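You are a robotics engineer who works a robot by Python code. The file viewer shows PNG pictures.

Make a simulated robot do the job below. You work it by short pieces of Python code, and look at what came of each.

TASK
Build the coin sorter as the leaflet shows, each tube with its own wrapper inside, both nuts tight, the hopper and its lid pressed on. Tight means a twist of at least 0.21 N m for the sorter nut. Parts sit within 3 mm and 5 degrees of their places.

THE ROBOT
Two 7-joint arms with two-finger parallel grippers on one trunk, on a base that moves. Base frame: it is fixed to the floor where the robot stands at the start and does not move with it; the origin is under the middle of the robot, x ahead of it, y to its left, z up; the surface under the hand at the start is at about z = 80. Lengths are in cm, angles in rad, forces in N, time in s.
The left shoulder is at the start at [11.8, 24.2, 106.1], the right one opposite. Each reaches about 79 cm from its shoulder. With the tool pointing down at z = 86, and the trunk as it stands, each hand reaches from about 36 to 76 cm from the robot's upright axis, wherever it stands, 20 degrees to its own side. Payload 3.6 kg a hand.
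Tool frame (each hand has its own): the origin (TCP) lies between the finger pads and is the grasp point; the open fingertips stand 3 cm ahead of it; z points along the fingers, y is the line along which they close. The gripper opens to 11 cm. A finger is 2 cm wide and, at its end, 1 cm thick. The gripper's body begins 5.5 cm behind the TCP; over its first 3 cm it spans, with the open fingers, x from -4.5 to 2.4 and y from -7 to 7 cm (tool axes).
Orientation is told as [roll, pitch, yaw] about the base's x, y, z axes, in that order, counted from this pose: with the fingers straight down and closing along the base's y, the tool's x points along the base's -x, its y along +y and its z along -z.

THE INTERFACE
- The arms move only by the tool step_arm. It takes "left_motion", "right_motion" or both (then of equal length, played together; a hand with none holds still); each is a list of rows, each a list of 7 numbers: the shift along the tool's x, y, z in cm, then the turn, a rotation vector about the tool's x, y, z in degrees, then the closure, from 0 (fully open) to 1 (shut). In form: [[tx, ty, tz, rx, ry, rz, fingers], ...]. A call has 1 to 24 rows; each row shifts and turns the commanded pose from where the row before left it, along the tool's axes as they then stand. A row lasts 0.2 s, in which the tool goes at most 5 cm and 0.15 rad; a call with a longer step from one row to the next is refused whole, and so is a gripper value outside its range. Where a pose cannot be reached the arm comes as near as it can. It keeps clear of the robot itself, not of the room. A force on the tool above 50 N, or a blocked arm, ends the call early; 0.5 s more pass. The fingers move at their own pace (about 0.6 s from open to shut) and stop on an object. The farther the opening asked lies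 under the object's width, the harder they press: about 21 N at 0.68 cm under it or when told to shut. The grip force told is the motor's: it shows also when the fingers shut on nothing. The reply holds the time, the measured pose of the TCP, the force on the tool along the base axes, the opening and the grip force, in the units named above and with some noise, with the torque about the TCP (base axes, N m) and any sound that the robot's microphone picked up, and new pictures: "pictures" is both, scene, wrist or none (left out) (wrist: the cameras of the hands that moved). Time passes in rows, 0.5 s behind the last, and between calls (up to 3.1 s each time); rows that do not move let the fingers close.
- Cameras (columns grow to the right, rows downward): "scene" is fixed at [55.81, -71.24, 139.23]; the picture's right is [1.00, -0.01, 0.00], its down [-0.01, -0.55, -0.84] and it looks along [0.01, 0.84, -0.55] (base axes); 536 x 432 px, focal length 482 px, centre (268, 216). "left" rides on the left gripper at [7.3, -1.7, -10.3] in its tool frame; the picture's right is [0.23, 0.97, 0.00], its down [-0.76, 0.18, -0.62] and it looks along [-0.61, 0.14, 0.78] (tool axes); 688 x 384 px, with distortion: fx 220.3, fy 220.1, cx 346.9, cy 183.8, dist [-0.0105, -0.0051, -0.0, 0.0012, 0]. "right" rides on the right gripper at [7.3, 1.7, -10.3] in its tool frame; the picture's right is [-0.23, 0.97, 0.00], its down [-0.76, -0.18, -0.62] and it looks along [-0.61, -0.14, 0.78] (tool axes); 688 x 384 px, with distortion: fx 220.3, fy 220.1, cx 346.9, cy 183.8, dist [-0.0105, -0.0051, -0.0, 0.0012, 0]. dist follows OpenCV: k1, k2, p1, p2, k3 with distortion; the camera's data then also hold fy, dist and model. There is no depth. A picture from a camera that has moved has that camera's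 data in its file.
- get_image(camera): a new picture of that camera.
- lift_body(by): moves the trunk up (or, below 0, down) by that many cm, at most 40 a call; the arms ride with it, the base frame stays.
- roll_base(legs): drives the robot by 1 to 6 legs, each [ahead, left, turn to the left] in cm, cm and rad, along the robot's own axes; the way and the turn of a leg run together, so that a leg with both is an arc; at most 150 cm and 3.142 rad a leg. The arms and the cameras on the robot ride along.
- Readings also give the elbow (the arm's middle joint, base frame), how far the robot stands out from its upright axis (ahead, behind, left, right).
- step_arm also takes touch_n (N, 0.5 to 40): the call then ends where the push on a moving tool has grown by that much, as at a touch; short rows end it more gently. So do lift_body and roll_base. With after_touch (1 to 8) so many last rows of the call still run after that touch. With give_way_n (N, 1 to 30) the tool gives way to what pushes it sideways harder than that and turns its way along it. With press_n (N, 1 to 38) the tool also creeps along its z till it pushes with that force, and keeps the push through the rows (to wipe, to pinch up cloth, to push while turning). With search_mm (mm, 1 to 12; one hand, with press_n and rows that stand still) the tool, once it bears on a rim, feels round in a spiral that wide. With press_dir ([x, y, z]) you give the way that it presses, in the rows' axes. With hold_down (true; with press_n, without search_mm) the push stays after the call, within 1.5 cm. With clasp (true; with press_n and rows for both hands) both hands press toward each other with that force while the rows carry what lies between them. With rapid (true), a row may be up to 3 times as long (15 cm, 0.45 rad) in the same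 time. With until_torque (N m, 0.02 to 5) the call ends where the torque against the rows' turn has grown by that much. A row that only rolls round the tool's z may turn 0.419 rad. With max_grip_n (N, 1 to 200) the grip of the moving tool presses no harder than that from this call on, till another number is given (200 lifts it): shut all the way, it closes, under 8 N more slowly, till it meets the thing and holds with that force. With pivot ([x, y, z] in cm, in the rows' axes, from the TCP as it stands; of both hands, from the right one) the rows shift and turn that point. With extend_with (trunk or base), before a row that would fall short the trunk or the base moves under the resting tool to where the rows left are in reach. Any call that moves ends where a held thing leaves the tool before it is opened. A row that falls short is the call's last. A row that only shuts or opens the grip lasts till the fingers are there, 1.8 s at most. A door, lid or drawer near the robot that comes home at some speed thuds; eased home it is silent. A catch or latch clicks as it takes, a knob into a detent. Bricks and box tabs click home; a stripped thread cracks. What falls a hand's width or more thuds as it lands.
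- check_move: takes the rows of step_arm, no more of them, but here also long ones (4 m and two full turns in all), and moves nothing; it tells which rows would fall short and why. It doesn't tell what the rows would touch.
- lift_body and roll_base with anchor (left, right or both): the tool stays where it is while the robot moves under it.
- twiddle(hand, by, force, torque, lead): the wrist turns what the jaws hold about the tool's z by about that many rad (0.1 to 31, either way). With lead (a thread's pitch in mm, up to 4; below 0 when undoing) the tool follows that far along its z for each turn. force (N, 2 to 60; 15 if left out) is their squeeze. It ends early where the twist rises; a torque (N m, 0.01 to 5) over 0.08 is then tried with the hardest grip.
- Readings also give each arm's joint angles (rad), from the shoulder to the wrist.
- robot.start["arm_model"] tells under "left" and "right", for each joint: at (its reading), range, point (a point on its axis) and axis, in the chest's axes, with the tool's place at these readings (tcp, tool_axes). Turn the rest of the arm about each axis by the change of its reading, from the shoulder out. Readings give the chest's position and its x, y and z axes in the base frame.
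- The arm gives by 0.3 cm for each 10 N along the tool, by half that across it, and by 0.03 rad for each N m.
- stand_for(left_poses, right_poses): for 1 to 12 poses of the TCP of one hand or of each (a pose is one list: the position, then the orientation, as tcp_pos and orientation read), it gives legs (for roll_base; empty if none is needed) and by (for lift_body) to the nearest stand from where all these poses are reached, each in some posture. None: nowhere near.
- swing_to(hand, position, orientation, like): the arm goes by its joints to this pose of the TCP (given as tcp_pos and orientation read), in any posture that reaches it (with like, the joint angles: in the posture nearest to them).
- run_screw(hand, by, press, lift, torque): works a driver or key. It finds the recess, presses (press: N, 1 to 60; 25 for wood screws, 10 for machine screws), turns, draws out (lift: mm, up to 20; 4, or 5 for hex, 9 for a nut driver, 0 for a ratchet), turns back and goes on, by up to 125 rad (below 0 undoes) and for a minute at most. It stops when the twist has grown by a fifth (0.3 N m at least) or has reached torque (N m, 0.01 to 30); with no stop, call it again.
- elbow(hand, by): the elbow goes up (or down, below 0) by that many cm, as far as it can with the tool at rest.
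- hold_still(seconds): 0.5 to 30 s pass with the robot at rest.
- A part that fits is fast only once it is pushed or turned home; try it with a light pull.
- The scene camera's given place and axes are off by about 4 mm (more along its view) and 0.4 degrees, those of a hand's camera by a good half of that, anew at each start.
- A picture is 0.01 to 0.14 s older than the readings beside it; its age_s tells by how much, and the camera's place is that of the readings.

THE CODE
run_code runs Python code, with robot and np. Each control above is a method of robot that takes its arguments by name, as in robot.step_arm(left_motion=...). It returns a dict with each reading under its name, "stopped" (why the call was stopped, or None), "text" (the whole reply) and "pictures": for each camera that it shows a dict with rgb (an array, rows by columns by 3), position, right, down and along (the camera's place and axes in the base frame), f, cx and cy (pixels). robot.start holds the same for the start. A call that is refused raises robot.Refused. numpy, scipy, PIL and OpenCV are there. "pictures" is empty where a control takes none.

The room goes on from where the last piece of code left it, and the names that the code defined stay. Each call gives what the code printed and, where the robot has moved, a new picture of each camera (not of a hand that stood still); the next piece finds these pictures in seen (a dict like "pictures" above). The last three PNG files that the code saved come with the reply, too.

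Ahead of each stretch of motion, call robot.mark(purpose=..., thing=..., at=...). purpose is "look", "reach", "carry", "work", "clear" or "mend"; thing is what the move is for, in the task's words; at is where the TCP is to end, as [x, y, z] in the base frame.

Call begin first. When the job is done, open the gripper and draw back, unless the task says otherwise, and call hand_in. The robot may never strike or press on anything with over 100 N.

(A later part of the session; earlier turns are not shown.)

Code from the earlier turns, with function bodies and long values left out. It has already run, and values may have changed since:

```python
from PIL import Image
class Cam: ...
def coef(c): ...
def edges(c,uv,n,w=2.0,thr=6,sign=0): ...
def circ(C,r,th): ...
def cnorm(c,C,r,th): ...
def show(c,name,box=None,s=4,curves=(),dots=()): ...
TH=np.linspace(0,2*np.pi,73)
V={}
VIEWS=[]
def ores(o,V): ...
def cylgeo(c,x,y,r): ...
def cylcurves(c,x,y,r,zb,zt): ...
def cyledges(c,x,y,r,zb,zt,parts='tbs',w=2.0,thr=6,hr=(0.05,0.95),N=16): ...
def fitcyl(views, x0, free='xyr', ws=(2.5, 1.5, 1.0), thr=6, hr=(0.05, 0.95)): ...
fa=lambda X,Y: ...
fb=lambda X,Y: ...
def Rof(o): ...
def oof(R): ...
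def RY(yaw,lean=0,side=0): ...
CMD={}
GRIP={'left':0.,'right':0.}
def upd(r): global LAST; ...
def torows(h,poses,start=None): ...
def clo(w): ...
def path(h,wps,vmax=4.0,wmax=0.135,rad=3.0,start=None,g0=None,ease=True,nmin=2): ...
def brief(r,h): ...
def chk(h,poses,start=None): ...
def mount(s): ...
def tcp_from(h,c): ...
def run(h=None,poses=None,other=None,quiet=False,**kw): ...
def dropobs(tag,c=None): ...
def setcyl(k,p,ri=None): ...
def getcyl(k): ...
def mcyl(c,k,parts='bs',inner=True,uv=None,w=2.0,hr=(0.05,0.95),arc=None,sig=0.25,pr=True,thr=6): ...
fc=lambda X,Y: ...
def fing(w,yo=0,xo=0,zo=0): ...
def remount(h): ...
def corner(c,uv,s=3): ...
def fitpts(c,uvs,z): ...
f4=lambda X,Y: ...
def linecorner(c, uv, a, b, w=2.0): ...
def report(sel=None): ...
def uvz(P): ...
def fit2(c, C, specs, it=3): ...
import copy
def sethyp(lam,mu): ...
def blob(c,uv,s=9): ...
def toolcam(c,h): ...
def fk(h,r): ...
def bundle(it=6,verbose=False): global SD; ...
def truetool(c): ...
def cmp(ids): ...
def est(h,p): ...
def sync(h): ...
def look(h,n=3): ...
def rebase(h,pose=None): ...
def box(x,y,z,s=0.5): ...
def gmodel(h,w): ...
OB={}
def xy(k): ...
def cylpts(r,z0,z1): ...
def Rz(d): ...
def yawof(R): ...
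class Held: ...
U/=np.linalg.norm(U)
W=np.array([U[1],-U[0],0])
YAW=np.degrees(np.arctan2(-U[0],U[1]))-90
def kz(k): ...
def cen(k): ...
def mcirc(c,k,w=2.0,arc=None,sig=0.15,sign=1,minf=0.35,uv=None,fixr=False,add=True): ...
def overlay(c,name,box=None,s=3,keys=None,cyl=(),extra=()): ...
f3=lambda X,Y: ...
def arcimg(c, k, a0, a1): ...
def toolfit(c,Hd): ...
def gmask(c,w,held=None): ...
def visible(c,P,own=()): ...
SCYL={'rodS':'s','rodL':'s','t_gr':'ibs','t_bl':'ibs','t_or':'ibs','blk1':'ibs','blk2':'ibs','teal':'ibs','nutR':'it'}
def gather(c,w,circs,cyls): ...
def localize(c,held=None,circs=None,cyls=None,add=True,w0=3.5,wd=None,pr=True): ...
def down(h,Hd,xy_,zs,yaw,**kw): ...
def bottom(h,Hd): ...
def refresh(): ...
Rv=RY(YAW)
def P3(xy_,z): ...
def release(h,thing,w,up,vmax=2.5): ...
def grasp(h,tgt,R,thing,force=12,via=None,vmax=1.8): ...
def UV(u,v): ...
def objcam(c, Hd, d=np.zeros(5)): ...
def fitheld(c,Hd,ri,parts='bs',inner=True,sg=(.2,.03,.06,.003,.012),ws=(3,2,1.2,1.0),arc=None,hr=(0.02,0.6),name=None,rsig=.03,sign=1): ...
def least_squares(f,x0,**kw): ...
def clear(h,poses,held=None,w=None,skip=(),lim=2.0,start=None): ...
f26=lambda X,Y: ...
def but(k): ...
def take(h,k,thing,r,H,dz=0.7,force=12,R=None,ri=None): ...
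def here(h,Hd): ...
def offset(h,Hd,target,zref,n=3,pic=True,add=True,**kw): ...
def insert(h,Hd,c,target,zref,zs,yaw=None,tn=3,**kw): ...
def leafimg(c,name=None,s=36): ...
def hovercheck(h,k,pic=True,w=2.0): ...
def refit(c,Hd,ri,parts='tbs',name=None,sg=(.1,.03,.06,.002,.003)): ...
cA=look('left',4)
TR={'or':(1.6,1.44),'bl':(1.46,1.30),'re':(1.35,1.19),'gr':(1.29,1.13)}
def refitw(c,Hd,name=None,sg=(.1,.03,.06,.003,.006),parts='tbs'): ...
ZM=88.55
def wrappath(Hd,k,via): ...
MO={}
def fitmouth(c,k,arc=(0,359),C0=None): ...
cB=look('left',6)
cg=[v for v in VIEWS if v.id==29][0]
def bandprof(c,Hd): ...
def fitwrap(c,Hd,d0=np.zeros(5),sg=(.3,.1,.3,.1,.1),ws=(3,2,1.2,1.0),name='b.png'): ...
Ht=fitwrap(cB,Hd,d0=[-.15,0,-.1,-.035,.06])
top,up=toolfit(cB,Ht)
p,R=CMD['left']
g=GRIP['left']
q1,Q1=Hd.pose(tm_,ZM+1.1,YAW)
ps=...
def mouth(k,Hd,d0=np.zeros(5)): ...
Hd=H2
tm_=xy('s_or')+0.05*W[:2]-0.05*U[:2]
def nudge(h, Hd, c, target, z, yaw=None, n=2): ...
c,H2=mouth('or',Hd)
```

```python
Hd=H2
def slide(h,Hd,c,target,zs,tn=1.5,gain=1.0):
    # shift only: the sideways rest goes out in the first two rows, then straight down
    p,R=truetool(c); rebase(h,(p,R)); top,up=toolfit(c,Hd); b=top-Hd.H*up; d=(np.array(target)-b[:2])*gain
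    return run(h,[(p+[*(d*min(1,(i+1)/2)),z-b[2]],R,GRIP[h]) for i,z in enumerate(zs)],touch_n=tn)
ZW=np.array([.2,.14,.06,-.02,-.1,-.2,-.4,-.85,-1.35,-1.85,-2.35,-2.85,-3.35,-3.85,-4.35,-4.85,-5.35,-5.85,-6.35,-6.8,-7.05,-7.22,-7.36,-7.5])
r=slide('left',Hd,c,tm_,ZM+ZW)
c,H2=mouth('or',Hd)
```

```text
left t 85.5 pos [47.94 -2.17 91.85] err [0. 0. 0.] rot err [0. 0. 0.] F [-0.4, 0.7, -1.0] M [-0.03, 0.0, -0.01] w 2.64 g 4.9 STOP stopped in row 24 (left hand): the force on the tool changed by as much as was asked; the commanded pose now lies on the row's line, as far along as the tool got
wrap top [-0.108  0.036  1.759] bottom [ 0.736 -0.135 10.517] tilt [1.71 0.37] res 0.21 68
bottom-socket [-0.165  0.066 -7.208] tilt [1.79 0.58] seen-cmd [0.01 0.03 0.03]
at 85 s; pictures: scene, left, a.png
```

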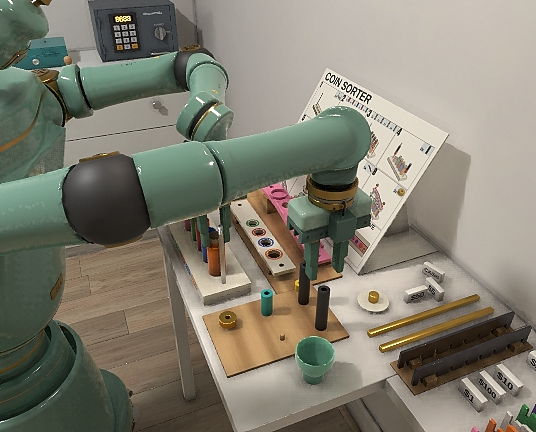

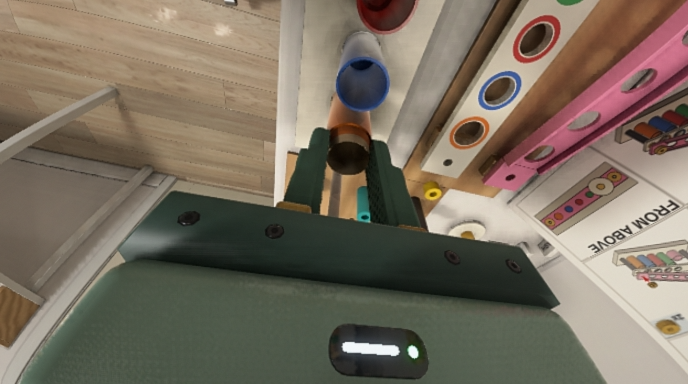

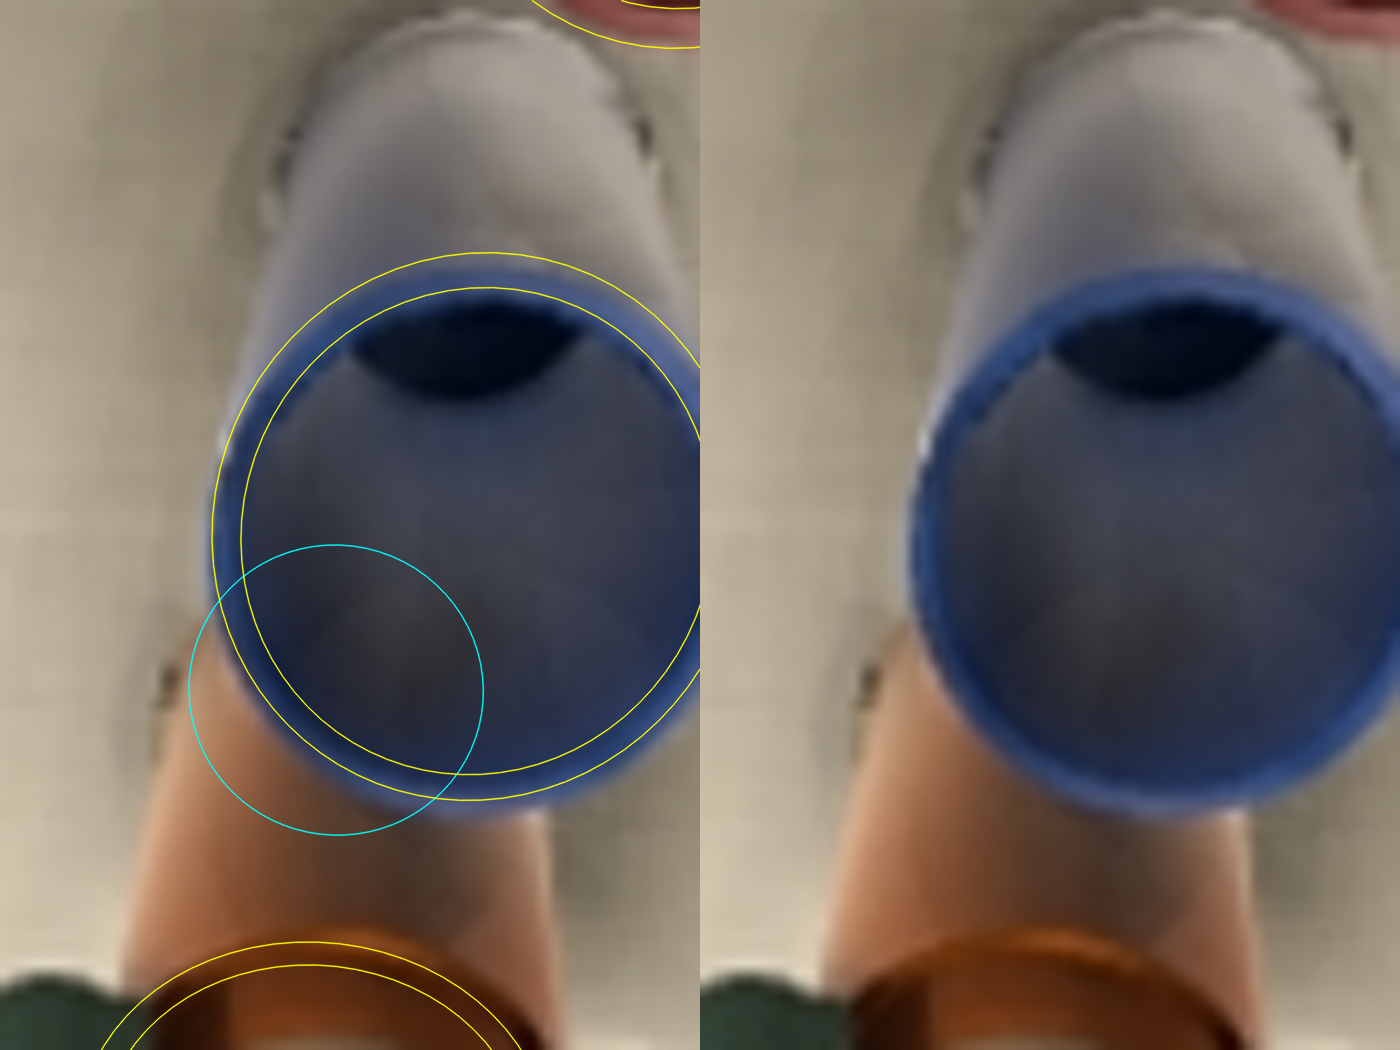

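```python
def rimfit(c,k,C0=None,w=2.0):
    # outer edge of the tube's mouth, far half, and inner edge, near half
    C=P3(xy('s_'+k),ZM) if C0 is None else P3(C0,ZM); ph,al=cylgeo(c,C[0],C[1],TR[k][0])
    C,rs,e=fit2(c,C,[(TR[k][0],0,(ph+al,ph+2*np.pi-al),0,w),(TR[k][1],0,(ph-.8,ph+.8),1,w)]); d=C[:2]-xy('s_'+k)
    print(k,'mouth u,v',round(d@U[:2],3),round(d@W[:2],3),rs.round(2),round(e,2)); return C[:2]
MO['bl']=rimfit(c,'bl',xy('s_bl')-.07*U[:2]); rimfit(VIEWS[30],'bl',xy('s_bl')-.07*U[:2]); MO['re']=rimfit(cA,'re',xy('s_re')+.07*W[:2]); MO['gr']=rimfit(cA,'gr',xy('s_gr')+.07*W[:2])
OB['w_or']=(*xy('s_or'),1.34,90.1)
release('left','orange wrapper',3.8,2.8)
tgt=P3(xy('p_bl'),V['p_bl.z']+1.8); g=clo(3.7)
ps=path('left',[(P3(UV(18,-5.9),95.6),Rv,g),(P3(UV(28,-5.9),95.6),Rv,g),(tgt+[0,0,4.2],Rv,g),(tgt+[0,0,2.4],Rv,g)],rad=4); clear('left',ps+[(tgt,Rv,g)]); print(len(ps)); chk('left',ps+[(tgt,Rv,g)])
```

```text
bl mouth u,v -0.083 0.023 [1.48 1.34] 0.1
bl mouth u,v -0.138 -0.025 [1.39 1.39] 0.18
re mouth u,v 0.093 0.067 [1.23 1.2 ] 0.07
gr mouth u,v 0.204 0.015 [1.31 1.  ] 0.27
clearance {'w_or/fing': 1.66, 'zmin/fing': 88.07, 'rodL/fing': 1.56, 'p_bl/fing': 0.68}
12
left hand would fall short: row 8, 9, 10, 11, 12, 13 (row 8: joint 4 at its end (1 is at the shoulder); short by 2.5 cm and 0.0 rad; the last pose is in reach with the trunk moved by 10.0 cm; with extend_with the robot looks for a place from which the rows are in reach)
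at 87 s; pictures: scene, left
```

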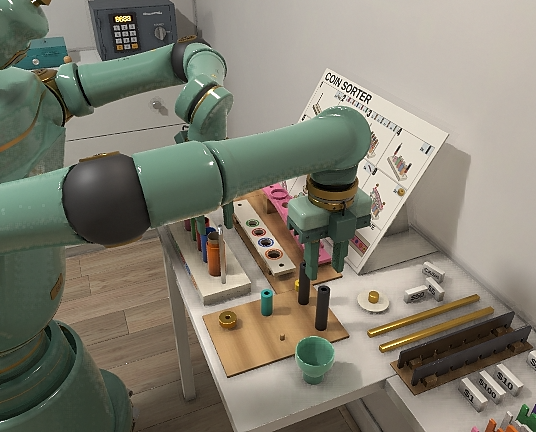

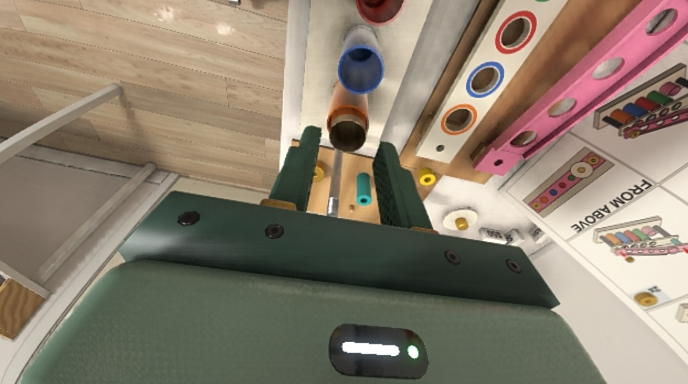

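```python
def PO(p,R): return [*map(float,p),*map(float,oof(R))]
lp=[PO(tgt,Rv),PO(tgt+[0,0,10],Rv),PO(P3(xy('s_bl'),92),Rv),PO(P3(xy('p_re'),91),Rv),PO(P3(xy('nutL'),83.8),Rv),PO(P3(xy('rodL'),101),Rv)]
rp=[PO(P3(xy('blk2'),90),Rv),PO(P3(xy('yel') if 'yel.x' in V else [63.2,-5.7],83.6),Rv),PO(P3(xy('hop'),86),Rv),PO(P3(xy('rodL'),108),Rv)]
print(robot.stand_for(left_poses=lp)['text'])
print(robot.stand_for(left_poses=lp,right_poses=rp)['text'])
print(robot.stand_for(left_poses=lp,right_poses=rp+[PO([75.3,-8.8,84],Rv)])['text'])
print(robot.stand_for(left_poses=lp[:1])['text'])
print(robot.stand_for(right_poses=[PO([75.3,-8.8,84],Rv)])['text'])
print(LAST['text'])
```

```text
legs: []
by: 10.0
legs: [[0.0, 0.0, 0.262]]
by: -10.0
legs: [[7.5, 0.0, 0.0], [0.0, 0.0, 0.524]]
by: 0.0
legs: []
by: 10.0
legs: [[7.5, 0.0, 0.0], [0.0, 0.0, 0.262]]
by: -10.0
clock: 86.9
left_tcp_pos: [47.99, -2.08, 94.56]
left_orientation: [-0.014, -0.092, -1.169]
left_wrist_force: [-0.5, 0.2, -0.3]
left_moment: [-0.02, -0.01, 0.03]
left_gripper_width: 3.75
left_grip_force: 0.0
left_joint angles: [2.07, 0.22, -1.573, 1.707, 2.334, -1.805, 0.883]
left_elbow: [42.75, 28.11, 112.14]
right_tcp_pos: [65.79, -14.92, 95.3]
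right_orientation: [-0.002, -0.002, -1.165]
right_wrist_force: [-1.1, -0.1, -0.2]
right_moment: [-0.02, -0.04, 0.02]
right_gripper_width: 3.44
right_grip_force: 0.0
right_joint angles: [2.192, 0.283, -1.96, 1.018, -1.719, 1.826, -1.894]
right_elbow: [41.35, -30.11, 114.76]
left joints allow a turn about the tool's z of: [4.538, -2.793]
trunk travel left (down, up): [-17.6, 58.7]
robot x, y, heading: [-0.06, 0.18, -0.001]
stands out: [71.9, 27.0, 33.2, 38.0]
chest position: [10.17, 0.05, 106.26]
chest axes: [[0.9599, 0.0, -0.2802], [0.0, 1.0, 0.0001], [0.2802, -0.0001, 0.9599]]
at 87 s; pictures: scene
```

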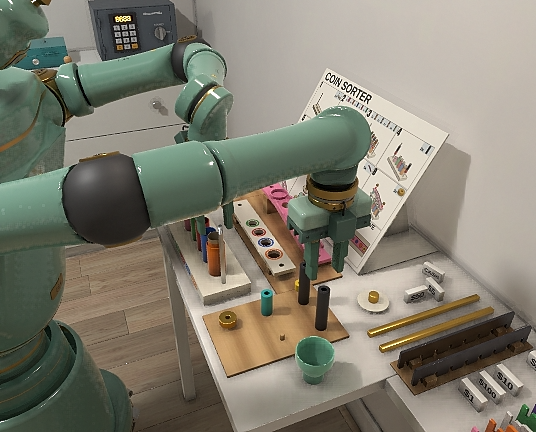

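```python
g=clo(3.7)
for yw,ln in [(-20,14),(-10,14),(-20,17),(-35,20)]:
    Rw=RY(yw,ln); Gp=P3(xy('p_bl'),V['p_bl.z']-.55); tgt=Gp-2.43*Rw[:,2]
    ps=path('left',[(P3(UV(16,6),96),RY(YAW+12,3),g),(P3(UV(28,6),96.3),RY((YAW+yw)/2+10,ln*.8),g),(tgt+[0,0,4.4],Rw,g),(tgt+[0,0,2.6],Rw,g)],rad=4)
    print(yw,ln,len(ps)); clear('left',ps+[(tgt,Rw,g)]); chk('left',ps+[(tgt,Rw,g),(tgt+[0,0,5],Rw,g),(tgt+[0,0,10],Rw,g)])
```

```text
-20 14 12
clearance {'w_or/fing': 1.67, 'zmin/fing': 87.93, 'rodL/fing': 1.72, 'p_bl/fing': 0.68}
left hand would fall short: row 15 (row 15: joint 1, 5 at its end (1 is at the shoulder); short by 3.1 cm and 0.0 rad; another posture of the arm reaches the last pose; with extend_with the robot looks for a place from which the rows are in reach)
-10 14 13
clearance {'w_or/fing': 1.67, 'zmin/fing': 87.93, 'rodL/fing': 1.86, 'p_bl/fing': 0.68}
left hand would fall short: row 16 (row 16: joint 1, 5 at its end (1 is at the shoulder); short by 3.4 cm and 0.0 rad; another posture of the arm reaches the last pose; with extend_with the robot looks for a place from which the rows are in reach)
-20 17 12
clearance {'w_or/fing': 1.67, 'zmin/fing': 87.88, 'rodL/fing': 1.76, 'p_bl/fing': 0.68}
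left hand would fall short: row 15 (row 15: joint 1, 5 at its end (1 is at the shoulder); short by 3.6 cm and 0.0 rad; another posture of the arm reaches the last pose; with extend_with the robot looks for a place from which the rows are in reach)
-35 20 12
clearance {'w_or/fing': 1.67, 'zmin/fing': 87.84, 'rodL/fing': 1.72, 'p_bl/fing': 0.68, 'p_gr/fing': 1.96}
left hand would fall short: row 15 (row 15: joint 1, 5 at its end (1 is at the shoulder); short by 3.3 cm and 0.0 rad; another posture of the arm reaches the last pose; with extend_with the robot looks for a place from which the rows are in reach)
at 87 s; pictures: scene
```

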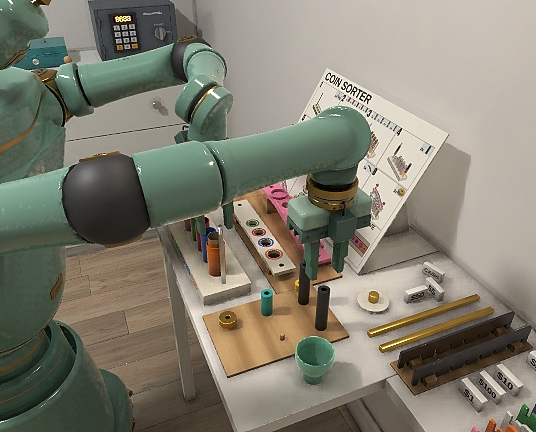

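```python
Rw=RY(-20,14); tgt=Gp-2.43*Rw[:,2]
ps=path('left',[(P3(UV(16,6),96),RY(YAW+12,3),g),(P3(UV(28,6),96.3),RY(-33,11),g),(tgt+[0,0,4.4],Rw,g),(tgt+[0,0,2.6],Rw,g)],rad=4)
Hv=Held((tgt,Rw),[*xy('p_bl'),V['p_bl.z']],1.19,8.8)
def bluewps(Hv,c0): return [Hv.pose(c0,85,-20),Hv.pose(UV(28,4),88.5,-35),Hv.pose(UV(20,4.2),90.8,-52),Hv.pose(UV(10,.8),91.4,YAW),Hv.pose(MO['bl'],ZM+1.8,YAW)]
cp=path('left',bluewps(Hv,xy('p_bl')),start=(tgt,Rw),rad=3)
fin=path('left',[Hv.pose(MO['bl'],81.25,YAW)],start=cp[-1][:2])
clear('left',cp,Hv.pts,2.4,skip=['p_bl'],start=(tgt,Rw)); clear('left',fin,None,2.4,start=cp[-1][:2])
chk('left',ps[1::2]+[(tgt,Rw,g)]+cp+fin[-1:]); print(len(cp))
```

```text
clearance {'zmin/fing': 88.31, 'rodL/fing': 1.28, 't_bl/held': 1.75, 'w_or/held': 1.52}
clearance {'zmin/fing': 88.71, 't_bl/fing': 0.11, 'w_or/fing': 1.7, 't_or/fing': 1.8, 't_re/fing': 1.75}
left hand would fall short: row 15, 16, 17, 18 (row 15: joint 5 at its end (1 is at the shoulder); short by 1.3 cm and 0.035 rad; another posture of the arm reaches the last pose; with extend_with the robot looks for a place from which the rows are in reach)
12
at 87 s; pictures: scene
```

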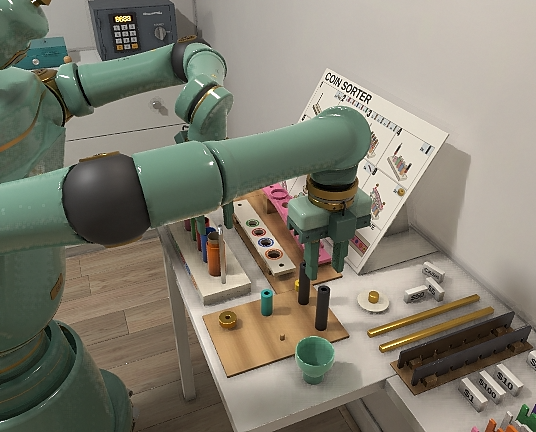

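```python
for yw,ln in [(-135,-14),(-125,-16)]:
    Rw=RY(yw,ln); tgt=Gp-2.43*Rw[:,2]
    ps=path('left',[(P3(UV(16,6),96.5),RY(YAW-15,-7),g),(P3(UV(28,6.5),96.8),RY(yw+22,ln),g),(tgt+[0,0,4.4],Rw,g),(tgt+[0,0,2.6],Rw,g)],rad=4)
    Hv=Held((tgt,Rw),[*xy('p_bl'),V['p_bl.z']],1.19,8.8)
    def bluewps(Hv,c0): return [Hv.pose(c0,85,yw),Hv.pose(UV(28,4.3),88.5,yw+18),Hv.pose(UV(20,4.4),90.8,yw+38),Hv.pose(UV(10,.8),91.4,YAW),Hv.pose(MO['bl'],ZM+1.8,YAW)]
    cp=path('left',bluewps(Hv,xy('p_bl')),start=(tgt,Rw),rad=3)
    fin=path('left',[Hv.pose(MO['bl'],81.25,YAW)],start=cp[-1][:2])
    print(yw,ln,len(ps),len(cp)); clear('left',ps+[(tgt,Rw,g)]); clear('left',cp,Hv.pts,2.4,skip=['p_bl'],start=(tgt,Rw)); clear('left',fin,None,2.4,start=cp[-1][:2])
    chk('left',ps[1::2]+[(tgt,Rw,g)]+cp+fin[-1:])
```

```text
-135 -14 14 14
clearance {'w_or/fing': 1.68, 'zmin/fing': 87.93, 'p_bl/fing': 0.68}
clearance {'zmin/fing': 88.3, 'rodL/fing': 1.47, 't_bl/held': 1.75, 'w_or/held': 1.52}
clearance {'zmin/fing': 88.71, 't_bl/fing': 0.11, 'w_or/fing': 1.81, 't_or/fing': 1.68, 't_re/fing': 1.88}
every row is in reach
-125 -16 12 12
clearance {'w_or/fing': 1.68, 'zmin/fing': 87.9, 'p_bl/fing': 0.68}
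clearance {'zmin/fing': 88.3, 'rodL/fing': 1.51, 't_bl/held': 1.75, 'w_or/held': 1.53}
clearance {'zmin/fing': 88.68, 't_bl/fing': 0.08, 'w_or/fing': 1.8, 't_or/fing': 1.68, 't_re/fing': 1.89}
every row is in reach
at 87 s; pictures: scene
```

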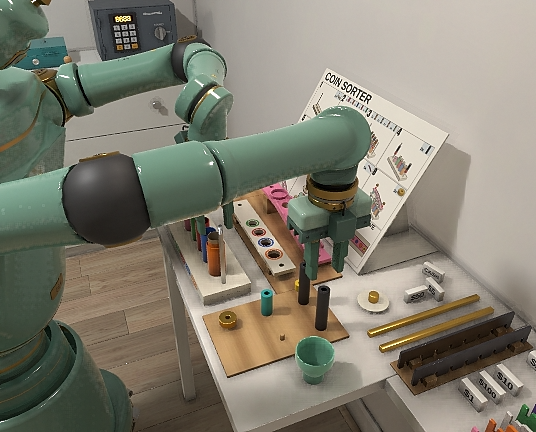

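```python
cC=look('left',4); localize(cC,pr=False); m=rimfit(cC,'bl',MO['bl']); MO['bl']=(MO['bl']+m)/2
yw,ln=-128,-15; Rw=RY(yw,ln); tgt=Gp-2.43*Rw[:,2]
ps=path('left',[(P3(UV(16,6),96.5),RY(YAW-15,-7),g),(P3(UV(28,6.5),96.8),RY(yw+22,ln),g),(tgt+[0,0,4.4],Rw,g),(tgt+[0,0,2.6],Rw,g)],rad=4)
robot.mark(purpose='reach',thing='blue wrapper',at=tgt.tolist())
r=run('left',ps); c=hovercheck('left','p_bl')
```

```text
bl mouth u,v -0.089 0.011 [1.47 1.33] 0.12
left t 89.8 pos [33.04 30.87 93.79] err [-0.03  0.    0.13] rot err [-0.12 -0.13  0.07] F [0.0, 0.4, -0.2] M [0.03, -0.03, 0.02] w 3.75 g 0.1  
loc L 37 d [ 0.08 -0.11 -0.1 ] sd [0.01  0.017 0.023] {'w0': (32, 0.21), 'w1': (32, 0.14), 'w_gr': (32, 0.09), 'w_re': (32, 0.09), 'w_bl': (32, 0.14), 'w_or': (28, 0.12), 'p0': (22, 0.1), 'rodL': (17, 0.35), 'blk1': (68, 0.14), 'blk2': (43, 0.13), 'teal': (78, 0.13), 'p_gr': (61, 0.27), 'nutL': (12, 0.22)}
p_bl seen-model (array([0.01, 0.05]), np.float64(1.1), np.float64(1.0))
at 90 s; pictures: scene, left, a.png
```

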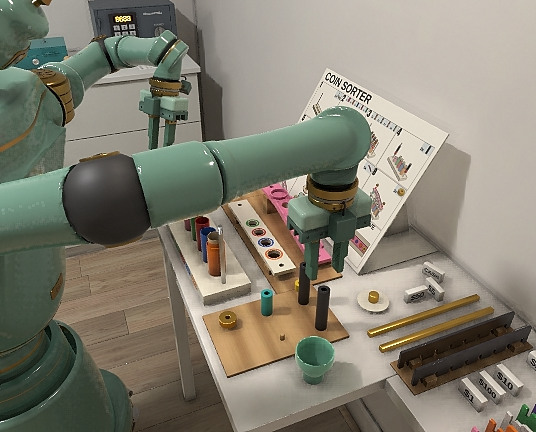

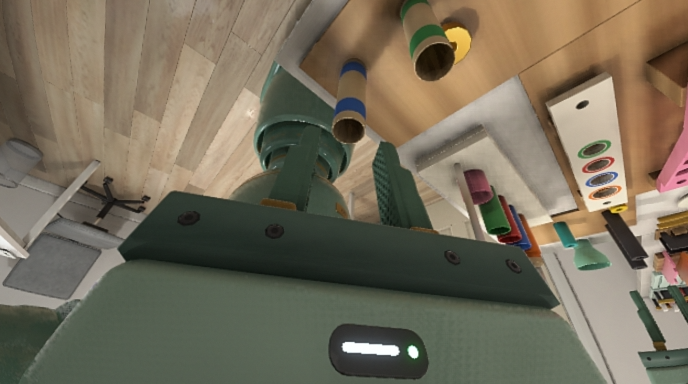

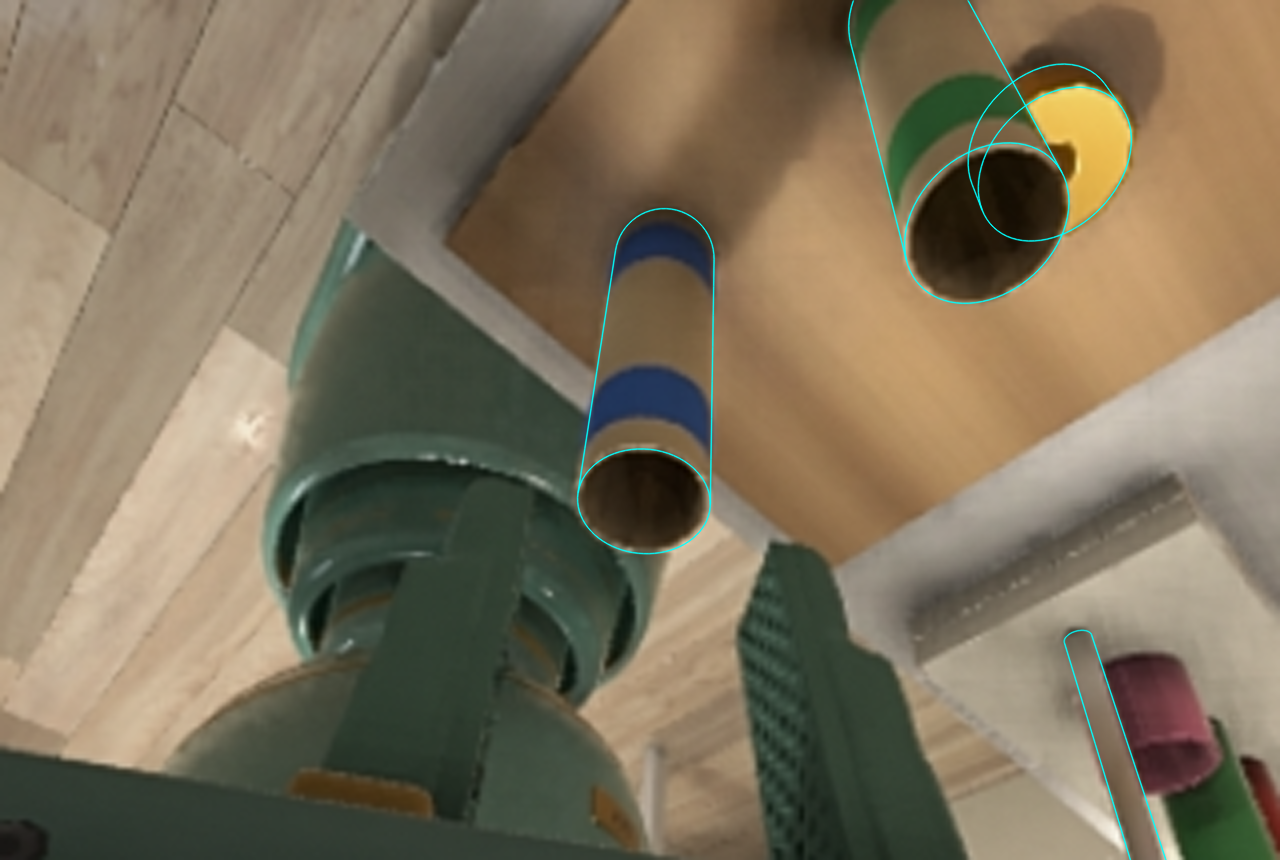

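```python
mcyl(c,'p_bl',w=1.2); bundle(2)
def takew(k,thing,r_,R,c):
    rebase('left',truetool(c)); Gp=P3(xy(k),V[k+'.z']-.58); tgt=Gp-2.42*R[:,2]
    grasp('left',tgt,R,thing,6)
    c=look('left'); Hd=Held(CMD['left'],[*xy(k),V[k+'.z']],r_,8.8); tt=localize(c,held=Hd.pts,cyls=but(k),pr=False); print('seen-cmd',(tt[0]-CMD['left'][0]).round(2))
    Hd=Held(tt,[*xy(k),V[k+'.z']],r_,8.8); print('before',Hd.top.round(3)); Hd.top[1]=0.03
    Hd=fitwrap(c,Hd,sg=(.15,.04,.1,.01,.01)); SCYL.pop(k,None); OB.pop(k,None); rebase('left',tt); return Hd,c
Hd,c=takew('p_bl','blue wrapper',1.18,Rw,c)
def finish(Hd,m,g): return [(*Hd.pose(m,ZM+z,YAW),g) for z in (1.2,.9,.65,.45)]
cp=path('left',bluewps(Hd,here('left',Hd))[:-1]+[Hd.pose(MO['bl'],ZM+2.4,YAW),Hd.pose(MO['bl'],ZM+1.6,YAW)],rad=3)+finish(Hd,MO['bl'],1.0)
clear('left',cp,Hd.pts,2.4); chk('left',cp)
```

```text
p_bl L 37 in [32.7  30.42] 1.1 0.2 1.0 out [32.67 30.41  1.17] (0.23, 0.86)
left t 92.3 pos [33.03 30.91 90.92] err [-0.01  0.04 -0.07] rot err [-0.15  0.13 -0.23] F [0.5, 0.1, 1.0] M [-0.05, -0.05, 0.0] w 2.34 g 6.4  
seen-cmd [ 0.06  0.04 -0.07]
before [-0.235 -0.023  1.81 ]
wrap top [-0.297  0.04   1.978] bottom [ 2.053 -0.009 10.458] tilt [0.31 0.37] res 0.18 118
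clearance {'zmin/fing': 88.15, 'rodL/fing': 1.48, 't_bl/held': 0.4, 'w_or/held': 1.52, 't_or/held': 1.34, 't_re/held': 1.41}
every row is in reach
at 92 s; pictures: scene, left, b.png
```

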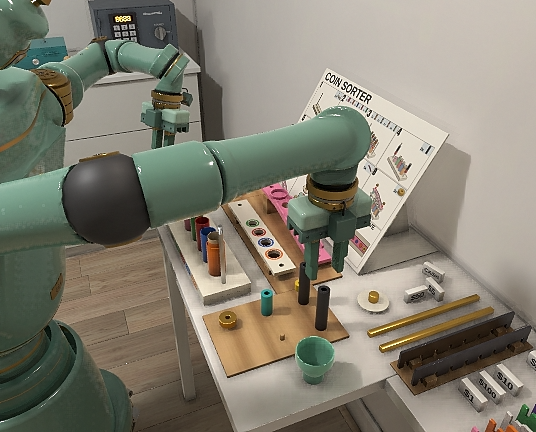

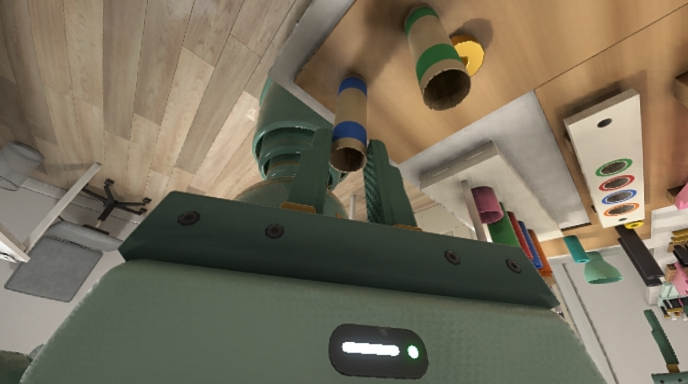

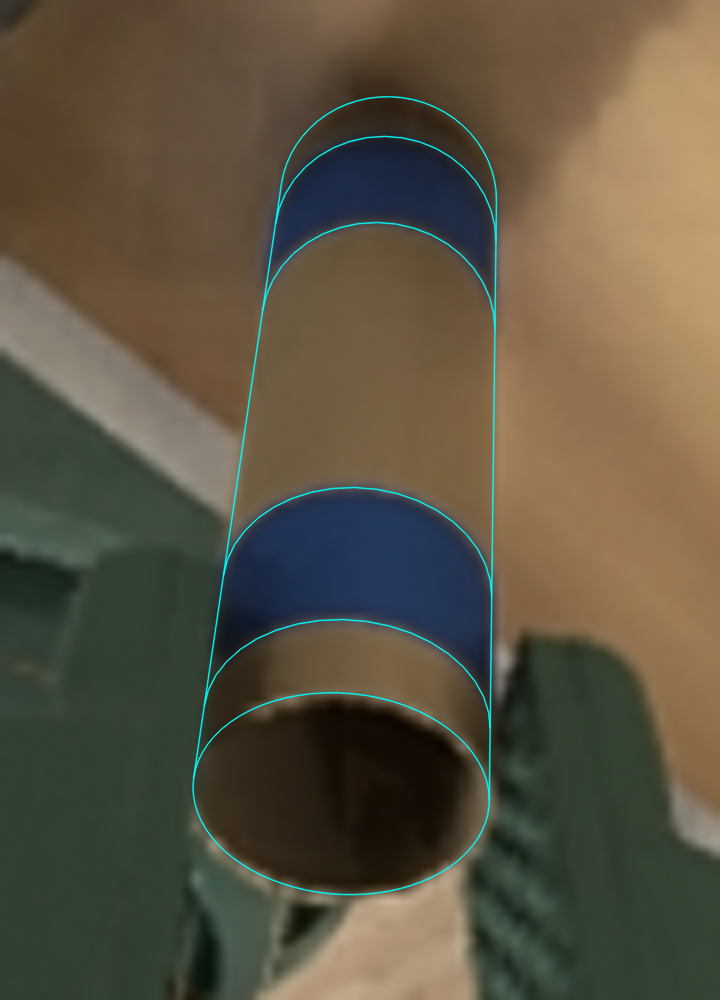

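```python
def mouth(k,Hd,d0=np.zeros(5)):
    c=look('left',4); tt=localize(c,Hd.pts,pr=False); H2=fitwrap(c,Hd,d0,name=None,sg=(.1,.05,.05,.02,.03)); top,up=toolfit(c,H2); b=top-Hd.H*up
    d=b[:2]-MO[k]; print('foot-mouth',(b-[*MO[k],ZM]).round(3),'u,v',round(d@U[:2],3),round(d@W[:2],3),'tilt',np.degrees(up[:2]).round(2),'seen-cmd',(tt[0]-CMD['left'][0]).round(2))
    cur=[circ(b,Hd.r,TH)]
    for j,(r_,ri) in TR.items():
        C=P3(MO[j],ZM); q=[circ(C,r_+.01,TH),circ(C,ri+.02,TH)]
        if ((C-c.t)@c.R)[2]>1: cur+=[(a,(255,255,0)) for a in q]
    u=c.proj(P3(MO[k],ZM)); bx=(u[0]-35,u[1]-70,u[0]+35,u[1]+30)
    im=np.hstack([show(c,None,bx,10,cur),show(c,None,bx,10)]); Image.fromarray(im).save('a.png')
    return c,H2
MO['or']=tm_; MO['re']=xy('s_re')+.04*U[:2]+.05*W[:2]; MO['gr']=xy('s_gr')+.07*U[:2]+.05*W[:2]
robot.mark(purpose='carry',thing='blue wrapper',at=Hd.pose(MO['bl'],81.25,YAW)[0].tolist())
r=run('left',cp); c,H2=mouth('bl',Hd)
```

```text
left t 96.0 pos [46.11  1.79 99.51] err [ 0.1  -0.11 -0.12] rot err [0.34 0.   0.23] F [0.3, 0.1, -0.1] M [-0.01, -0.03, 0.0] w 2.33 g 6.0  
wrap top [-0.266  0.057  1.934] bottom [ 2.062 -0.029 10.42 ] tilt [ 0.25 -0.15] res 0.15 121
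foot-mouth [0.07  0.063 0.296] u,v 0.03 0.089 tilt [ 0.16 -0.14] seen-cmd [ 0.09 -0.02 -0.18]
at 96 s; pictures: scene, left, a.png
```

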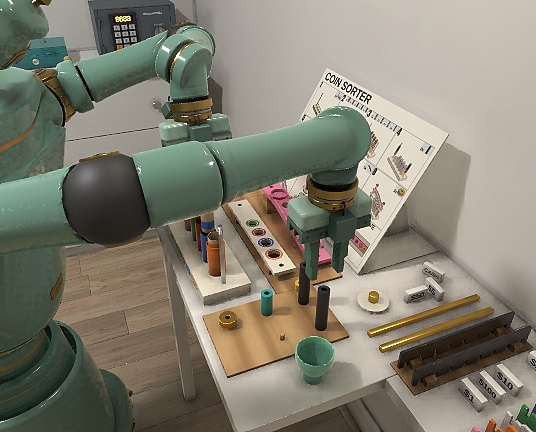

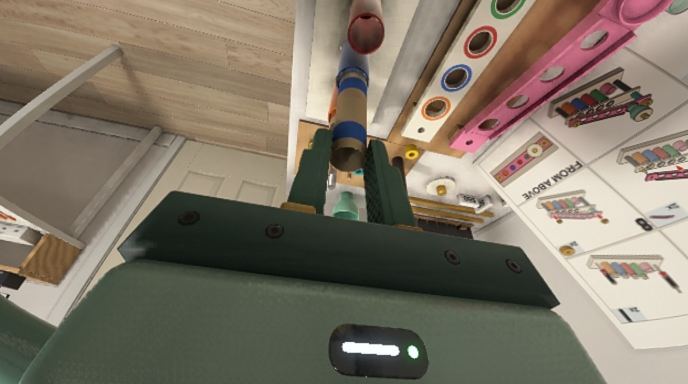

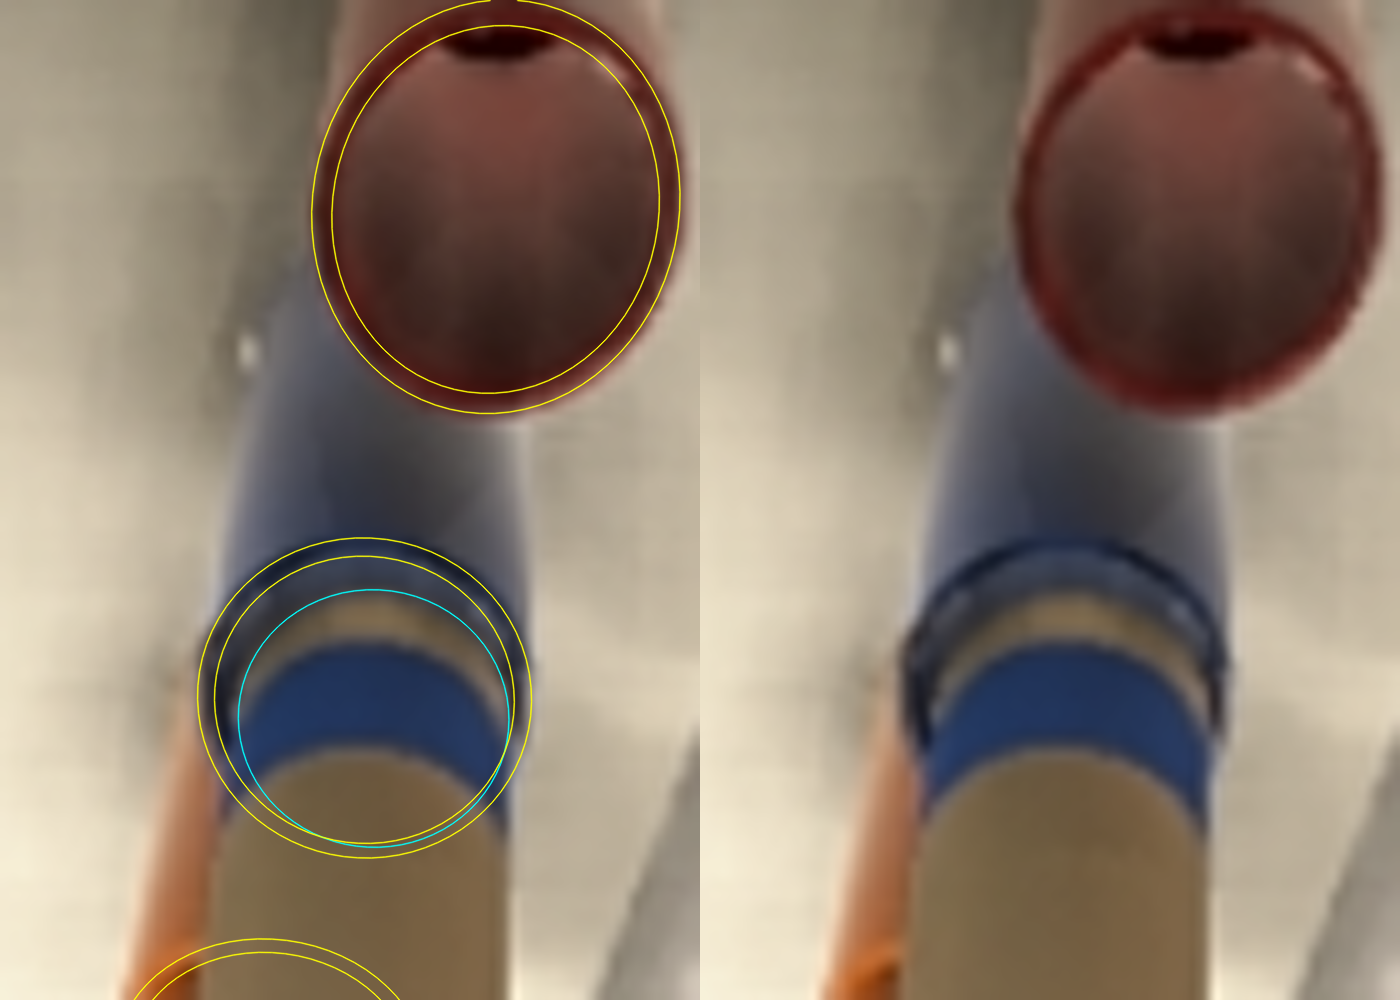

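```python
Hd=H2
r=slide('left',Hd,c,MO['bl']+.015*W[:2],ZM+ZW)
c=look('left',4); tt=localize(c,Hd.pts,pr=False); top,up=toolfit(c,Hd); print('foot',top-8.8*up-[*MO['bl'],ZM])
show(c,'a.png',(290,0,410,200),5);
```

```text
left t 98.1 pos [45.88  1.8  99.09] err [0. 0. 0.] rot err [0. 0. 0.] F [0.1, -0.1, -0.1] M [0.03, 0.03, -0.02] w 2.33 g 5.4 STOP stopped in row 8 (left hand): the force on the tool changed by as much as was asked; the commanded pose now lies on the row's line, as far along as the tool got
foot [-0.18   0.011 -0.066]
at 98 s; pictures: scene, left, a.png
```

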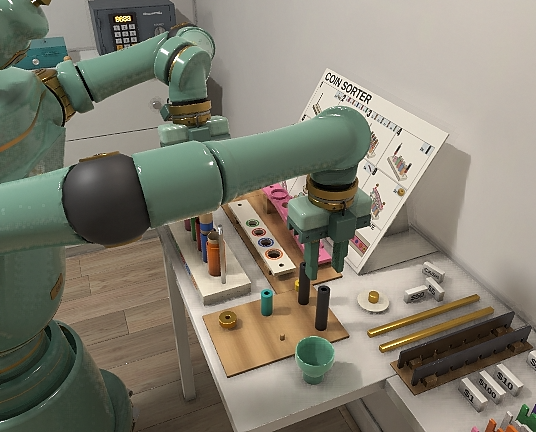

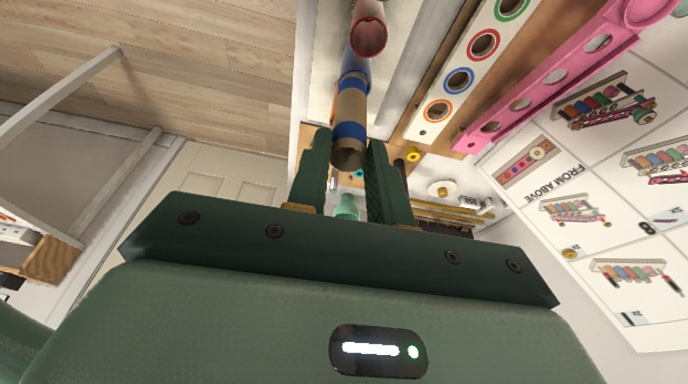

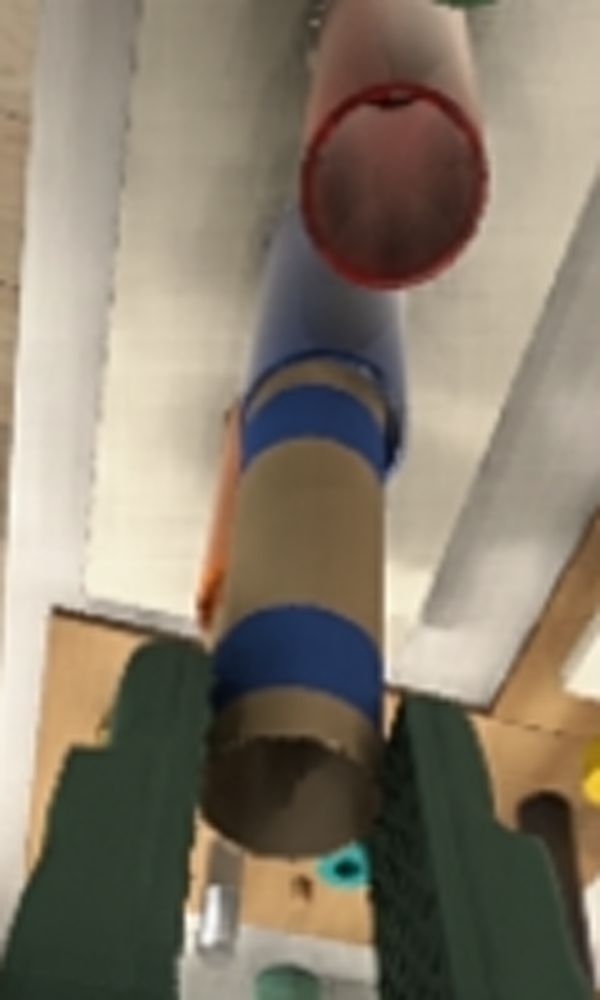

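```python
c,H2=mouth('bl',Hd); print(r['text'])
for v in VIEWS[-3:]: cmp([v.id])
```

```text
wrap top [-0.257  0.052  1.915] bottom [ 2.083 -0.045 10.398] tilt [0.08 0.08] res 0.17 119
foot-mouth [-0.205  0.027 -0.051] u,v 0.106 -0.178 tilt [ 0.2  -0.22] seen-cmd [-0.04  0.02 -0.01]
clock: 98.1
left_tcp_pos: [45.88, 1.79, 99.09]
left_orientation: [0.009, -0.264, -1.162]
left_wrist_force: [0.1, -0.1, -0.1]
left_moment: [0.03, 0.03, -0.02]
left_gripper_width: 2.33
left_grip_force: 5.4
left_joint angles: [2.115, 0.44, -1.468, 1.962, 2.29, -1.719, 0.916]
left_elbow: [40.39, 34.74, 113.36]
right_tcp_pos: [65.79, -14.9, 95.3]
right_orientation: [-0.002, -0.002, -1.165]
right_wrist_force: [0.0, -0.1, -0.1]
right_moment: [-0.02, 0.0, 0.0]
right_gripper_width: 3.44
right_grip_force: 0.1
right_joint angles: [2.192, 0.283, -1.96, 1.018, -1.719, 1.826, -1.894]
right_elbow: [41.35, -30.11, 114.76]
left joints allow a turn about the tool's z of: [4.538, -2.967]
trunk travel left (down, up): [-17.6, 58.7]
robot x, y, heading: [-0.06, 0.18, -0.001]
stands out: [71.9, 27.0, 40.7, 38.0]
chest position: [10.18, 0.06, 106.26]
chest axes: [[0.9599, 0.0, -0.2802], [0.0, 1.0, 0.0], [0.2802, 0.0, 0.9599]]
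stopped in row 8 (left hand): the force on the tool changed by as much as was asked; the commanded pose now lies on the row's line, as far along as the tool got
L 39 seen [46.11  1.87 99.44] read-seen [ 0.04 -0.07  0.09] cam-seen [-0.05 -0.11  0.03] rot read [ 0.03 -0.02  0.13] rot cam [-0.04  0.01 -0.08]
L 40 seen [45.85  1.82 99.08] read-seen [ 0.03 -0.03  0.01] cam-seen [ 0.04 -0.01  0.02] rot read [-0.    0.04  0.11] rot cam [-0.   -0.01 -0.05]
L 41 seen [45.85  1.81 99.08] read-seen [ 0.03 -0.02  0.01] cam-seen [ 0.04 -0.01  0.02] rot read [-0.    0.04  0.11] rot cam [-0.   -0.01 -0.05]
at 98 s; pictures: a.png
```

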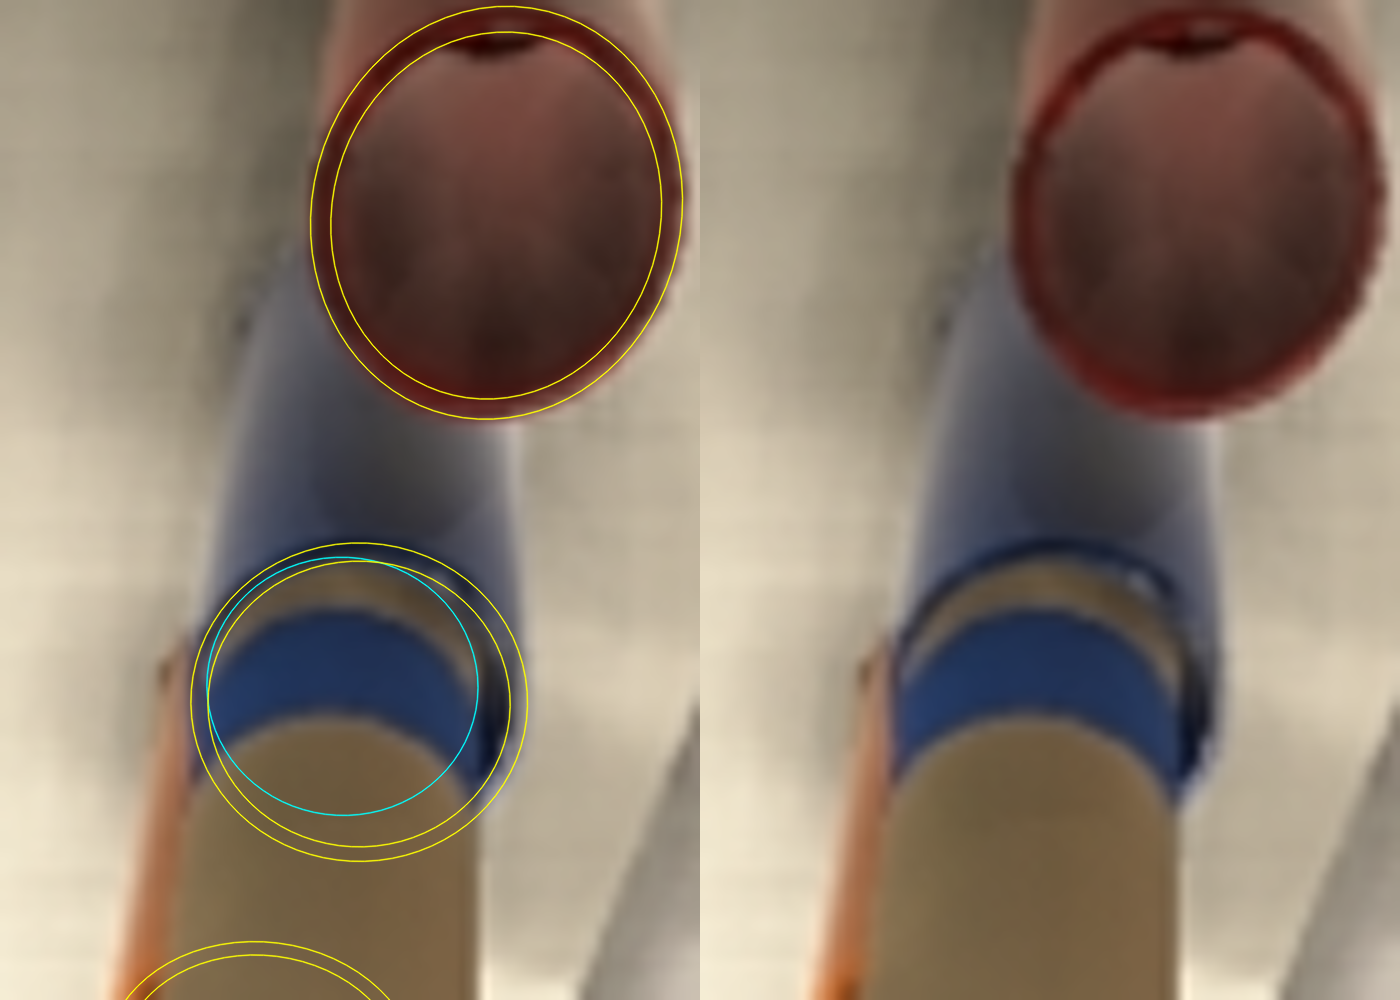

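```python
Hd=H2; MO['bl']=MO['bl']-.015*W[:2]+.015*U[:2]
robot.mark(purpose='mend',thing='blue wrapper',at=Hd.pose(MO['bl'],81.25,YAW)[0].tolist())
def foot(c,Hd):
    top,up=toolfit(c,Hd); return top-Hd.H*up
def centre(k,Hd,c,z,tol=0.055,tries=3,gain=0.85):
    for i in range(tries):
        b=foot(c,Hd); d=MO[k]-b[:2]
        if np.linalg.norm(d)<tol: break
        nudge('left',Hd,c,b[:2]+gain*d,ZM+z); c,Hd=mouth(k,Hd)
    return c,Hd
c,Hd=centre('bl',Hd,c,0.1)
```

```text
wrap top [-0.239  0.055  1.885] bottom [ 2.084 -0.049 10.372] tilt [ 0.05 -0.11] res 0.16 121
foot-mouth [0.116 0.023 0.042] u,v -0.025 0.116 tilt [ 0.26 -0.13] seen-cmd [ 0.16  0.01 -0.08]
wrap top [-0.246  0.044  1.894] bottom [ 2.086 -0.038 10.379] tilt [-0.15  0.06] res 0.14 120
foot-mouth [-0.031 -0.067  0.138] u,v -0.049 -0.054 tilt [ 0.19 -0.18] seen-cmd [-0.05 -0.06  0.04]
wrap top [-0.248  0.046  1.898] bottom [ 2.086 -0.035 10.383] tilt [-0.01  0.01] res 0.15 121
foot-mouth [ 0.042 -0.072  0.052] u,v -0.083 0.01 tilt [ 0.13 -0.23] seen-cmd [ 0.03 -0.07 -0.04]
at 100 s; pictures: scene, a.png
```

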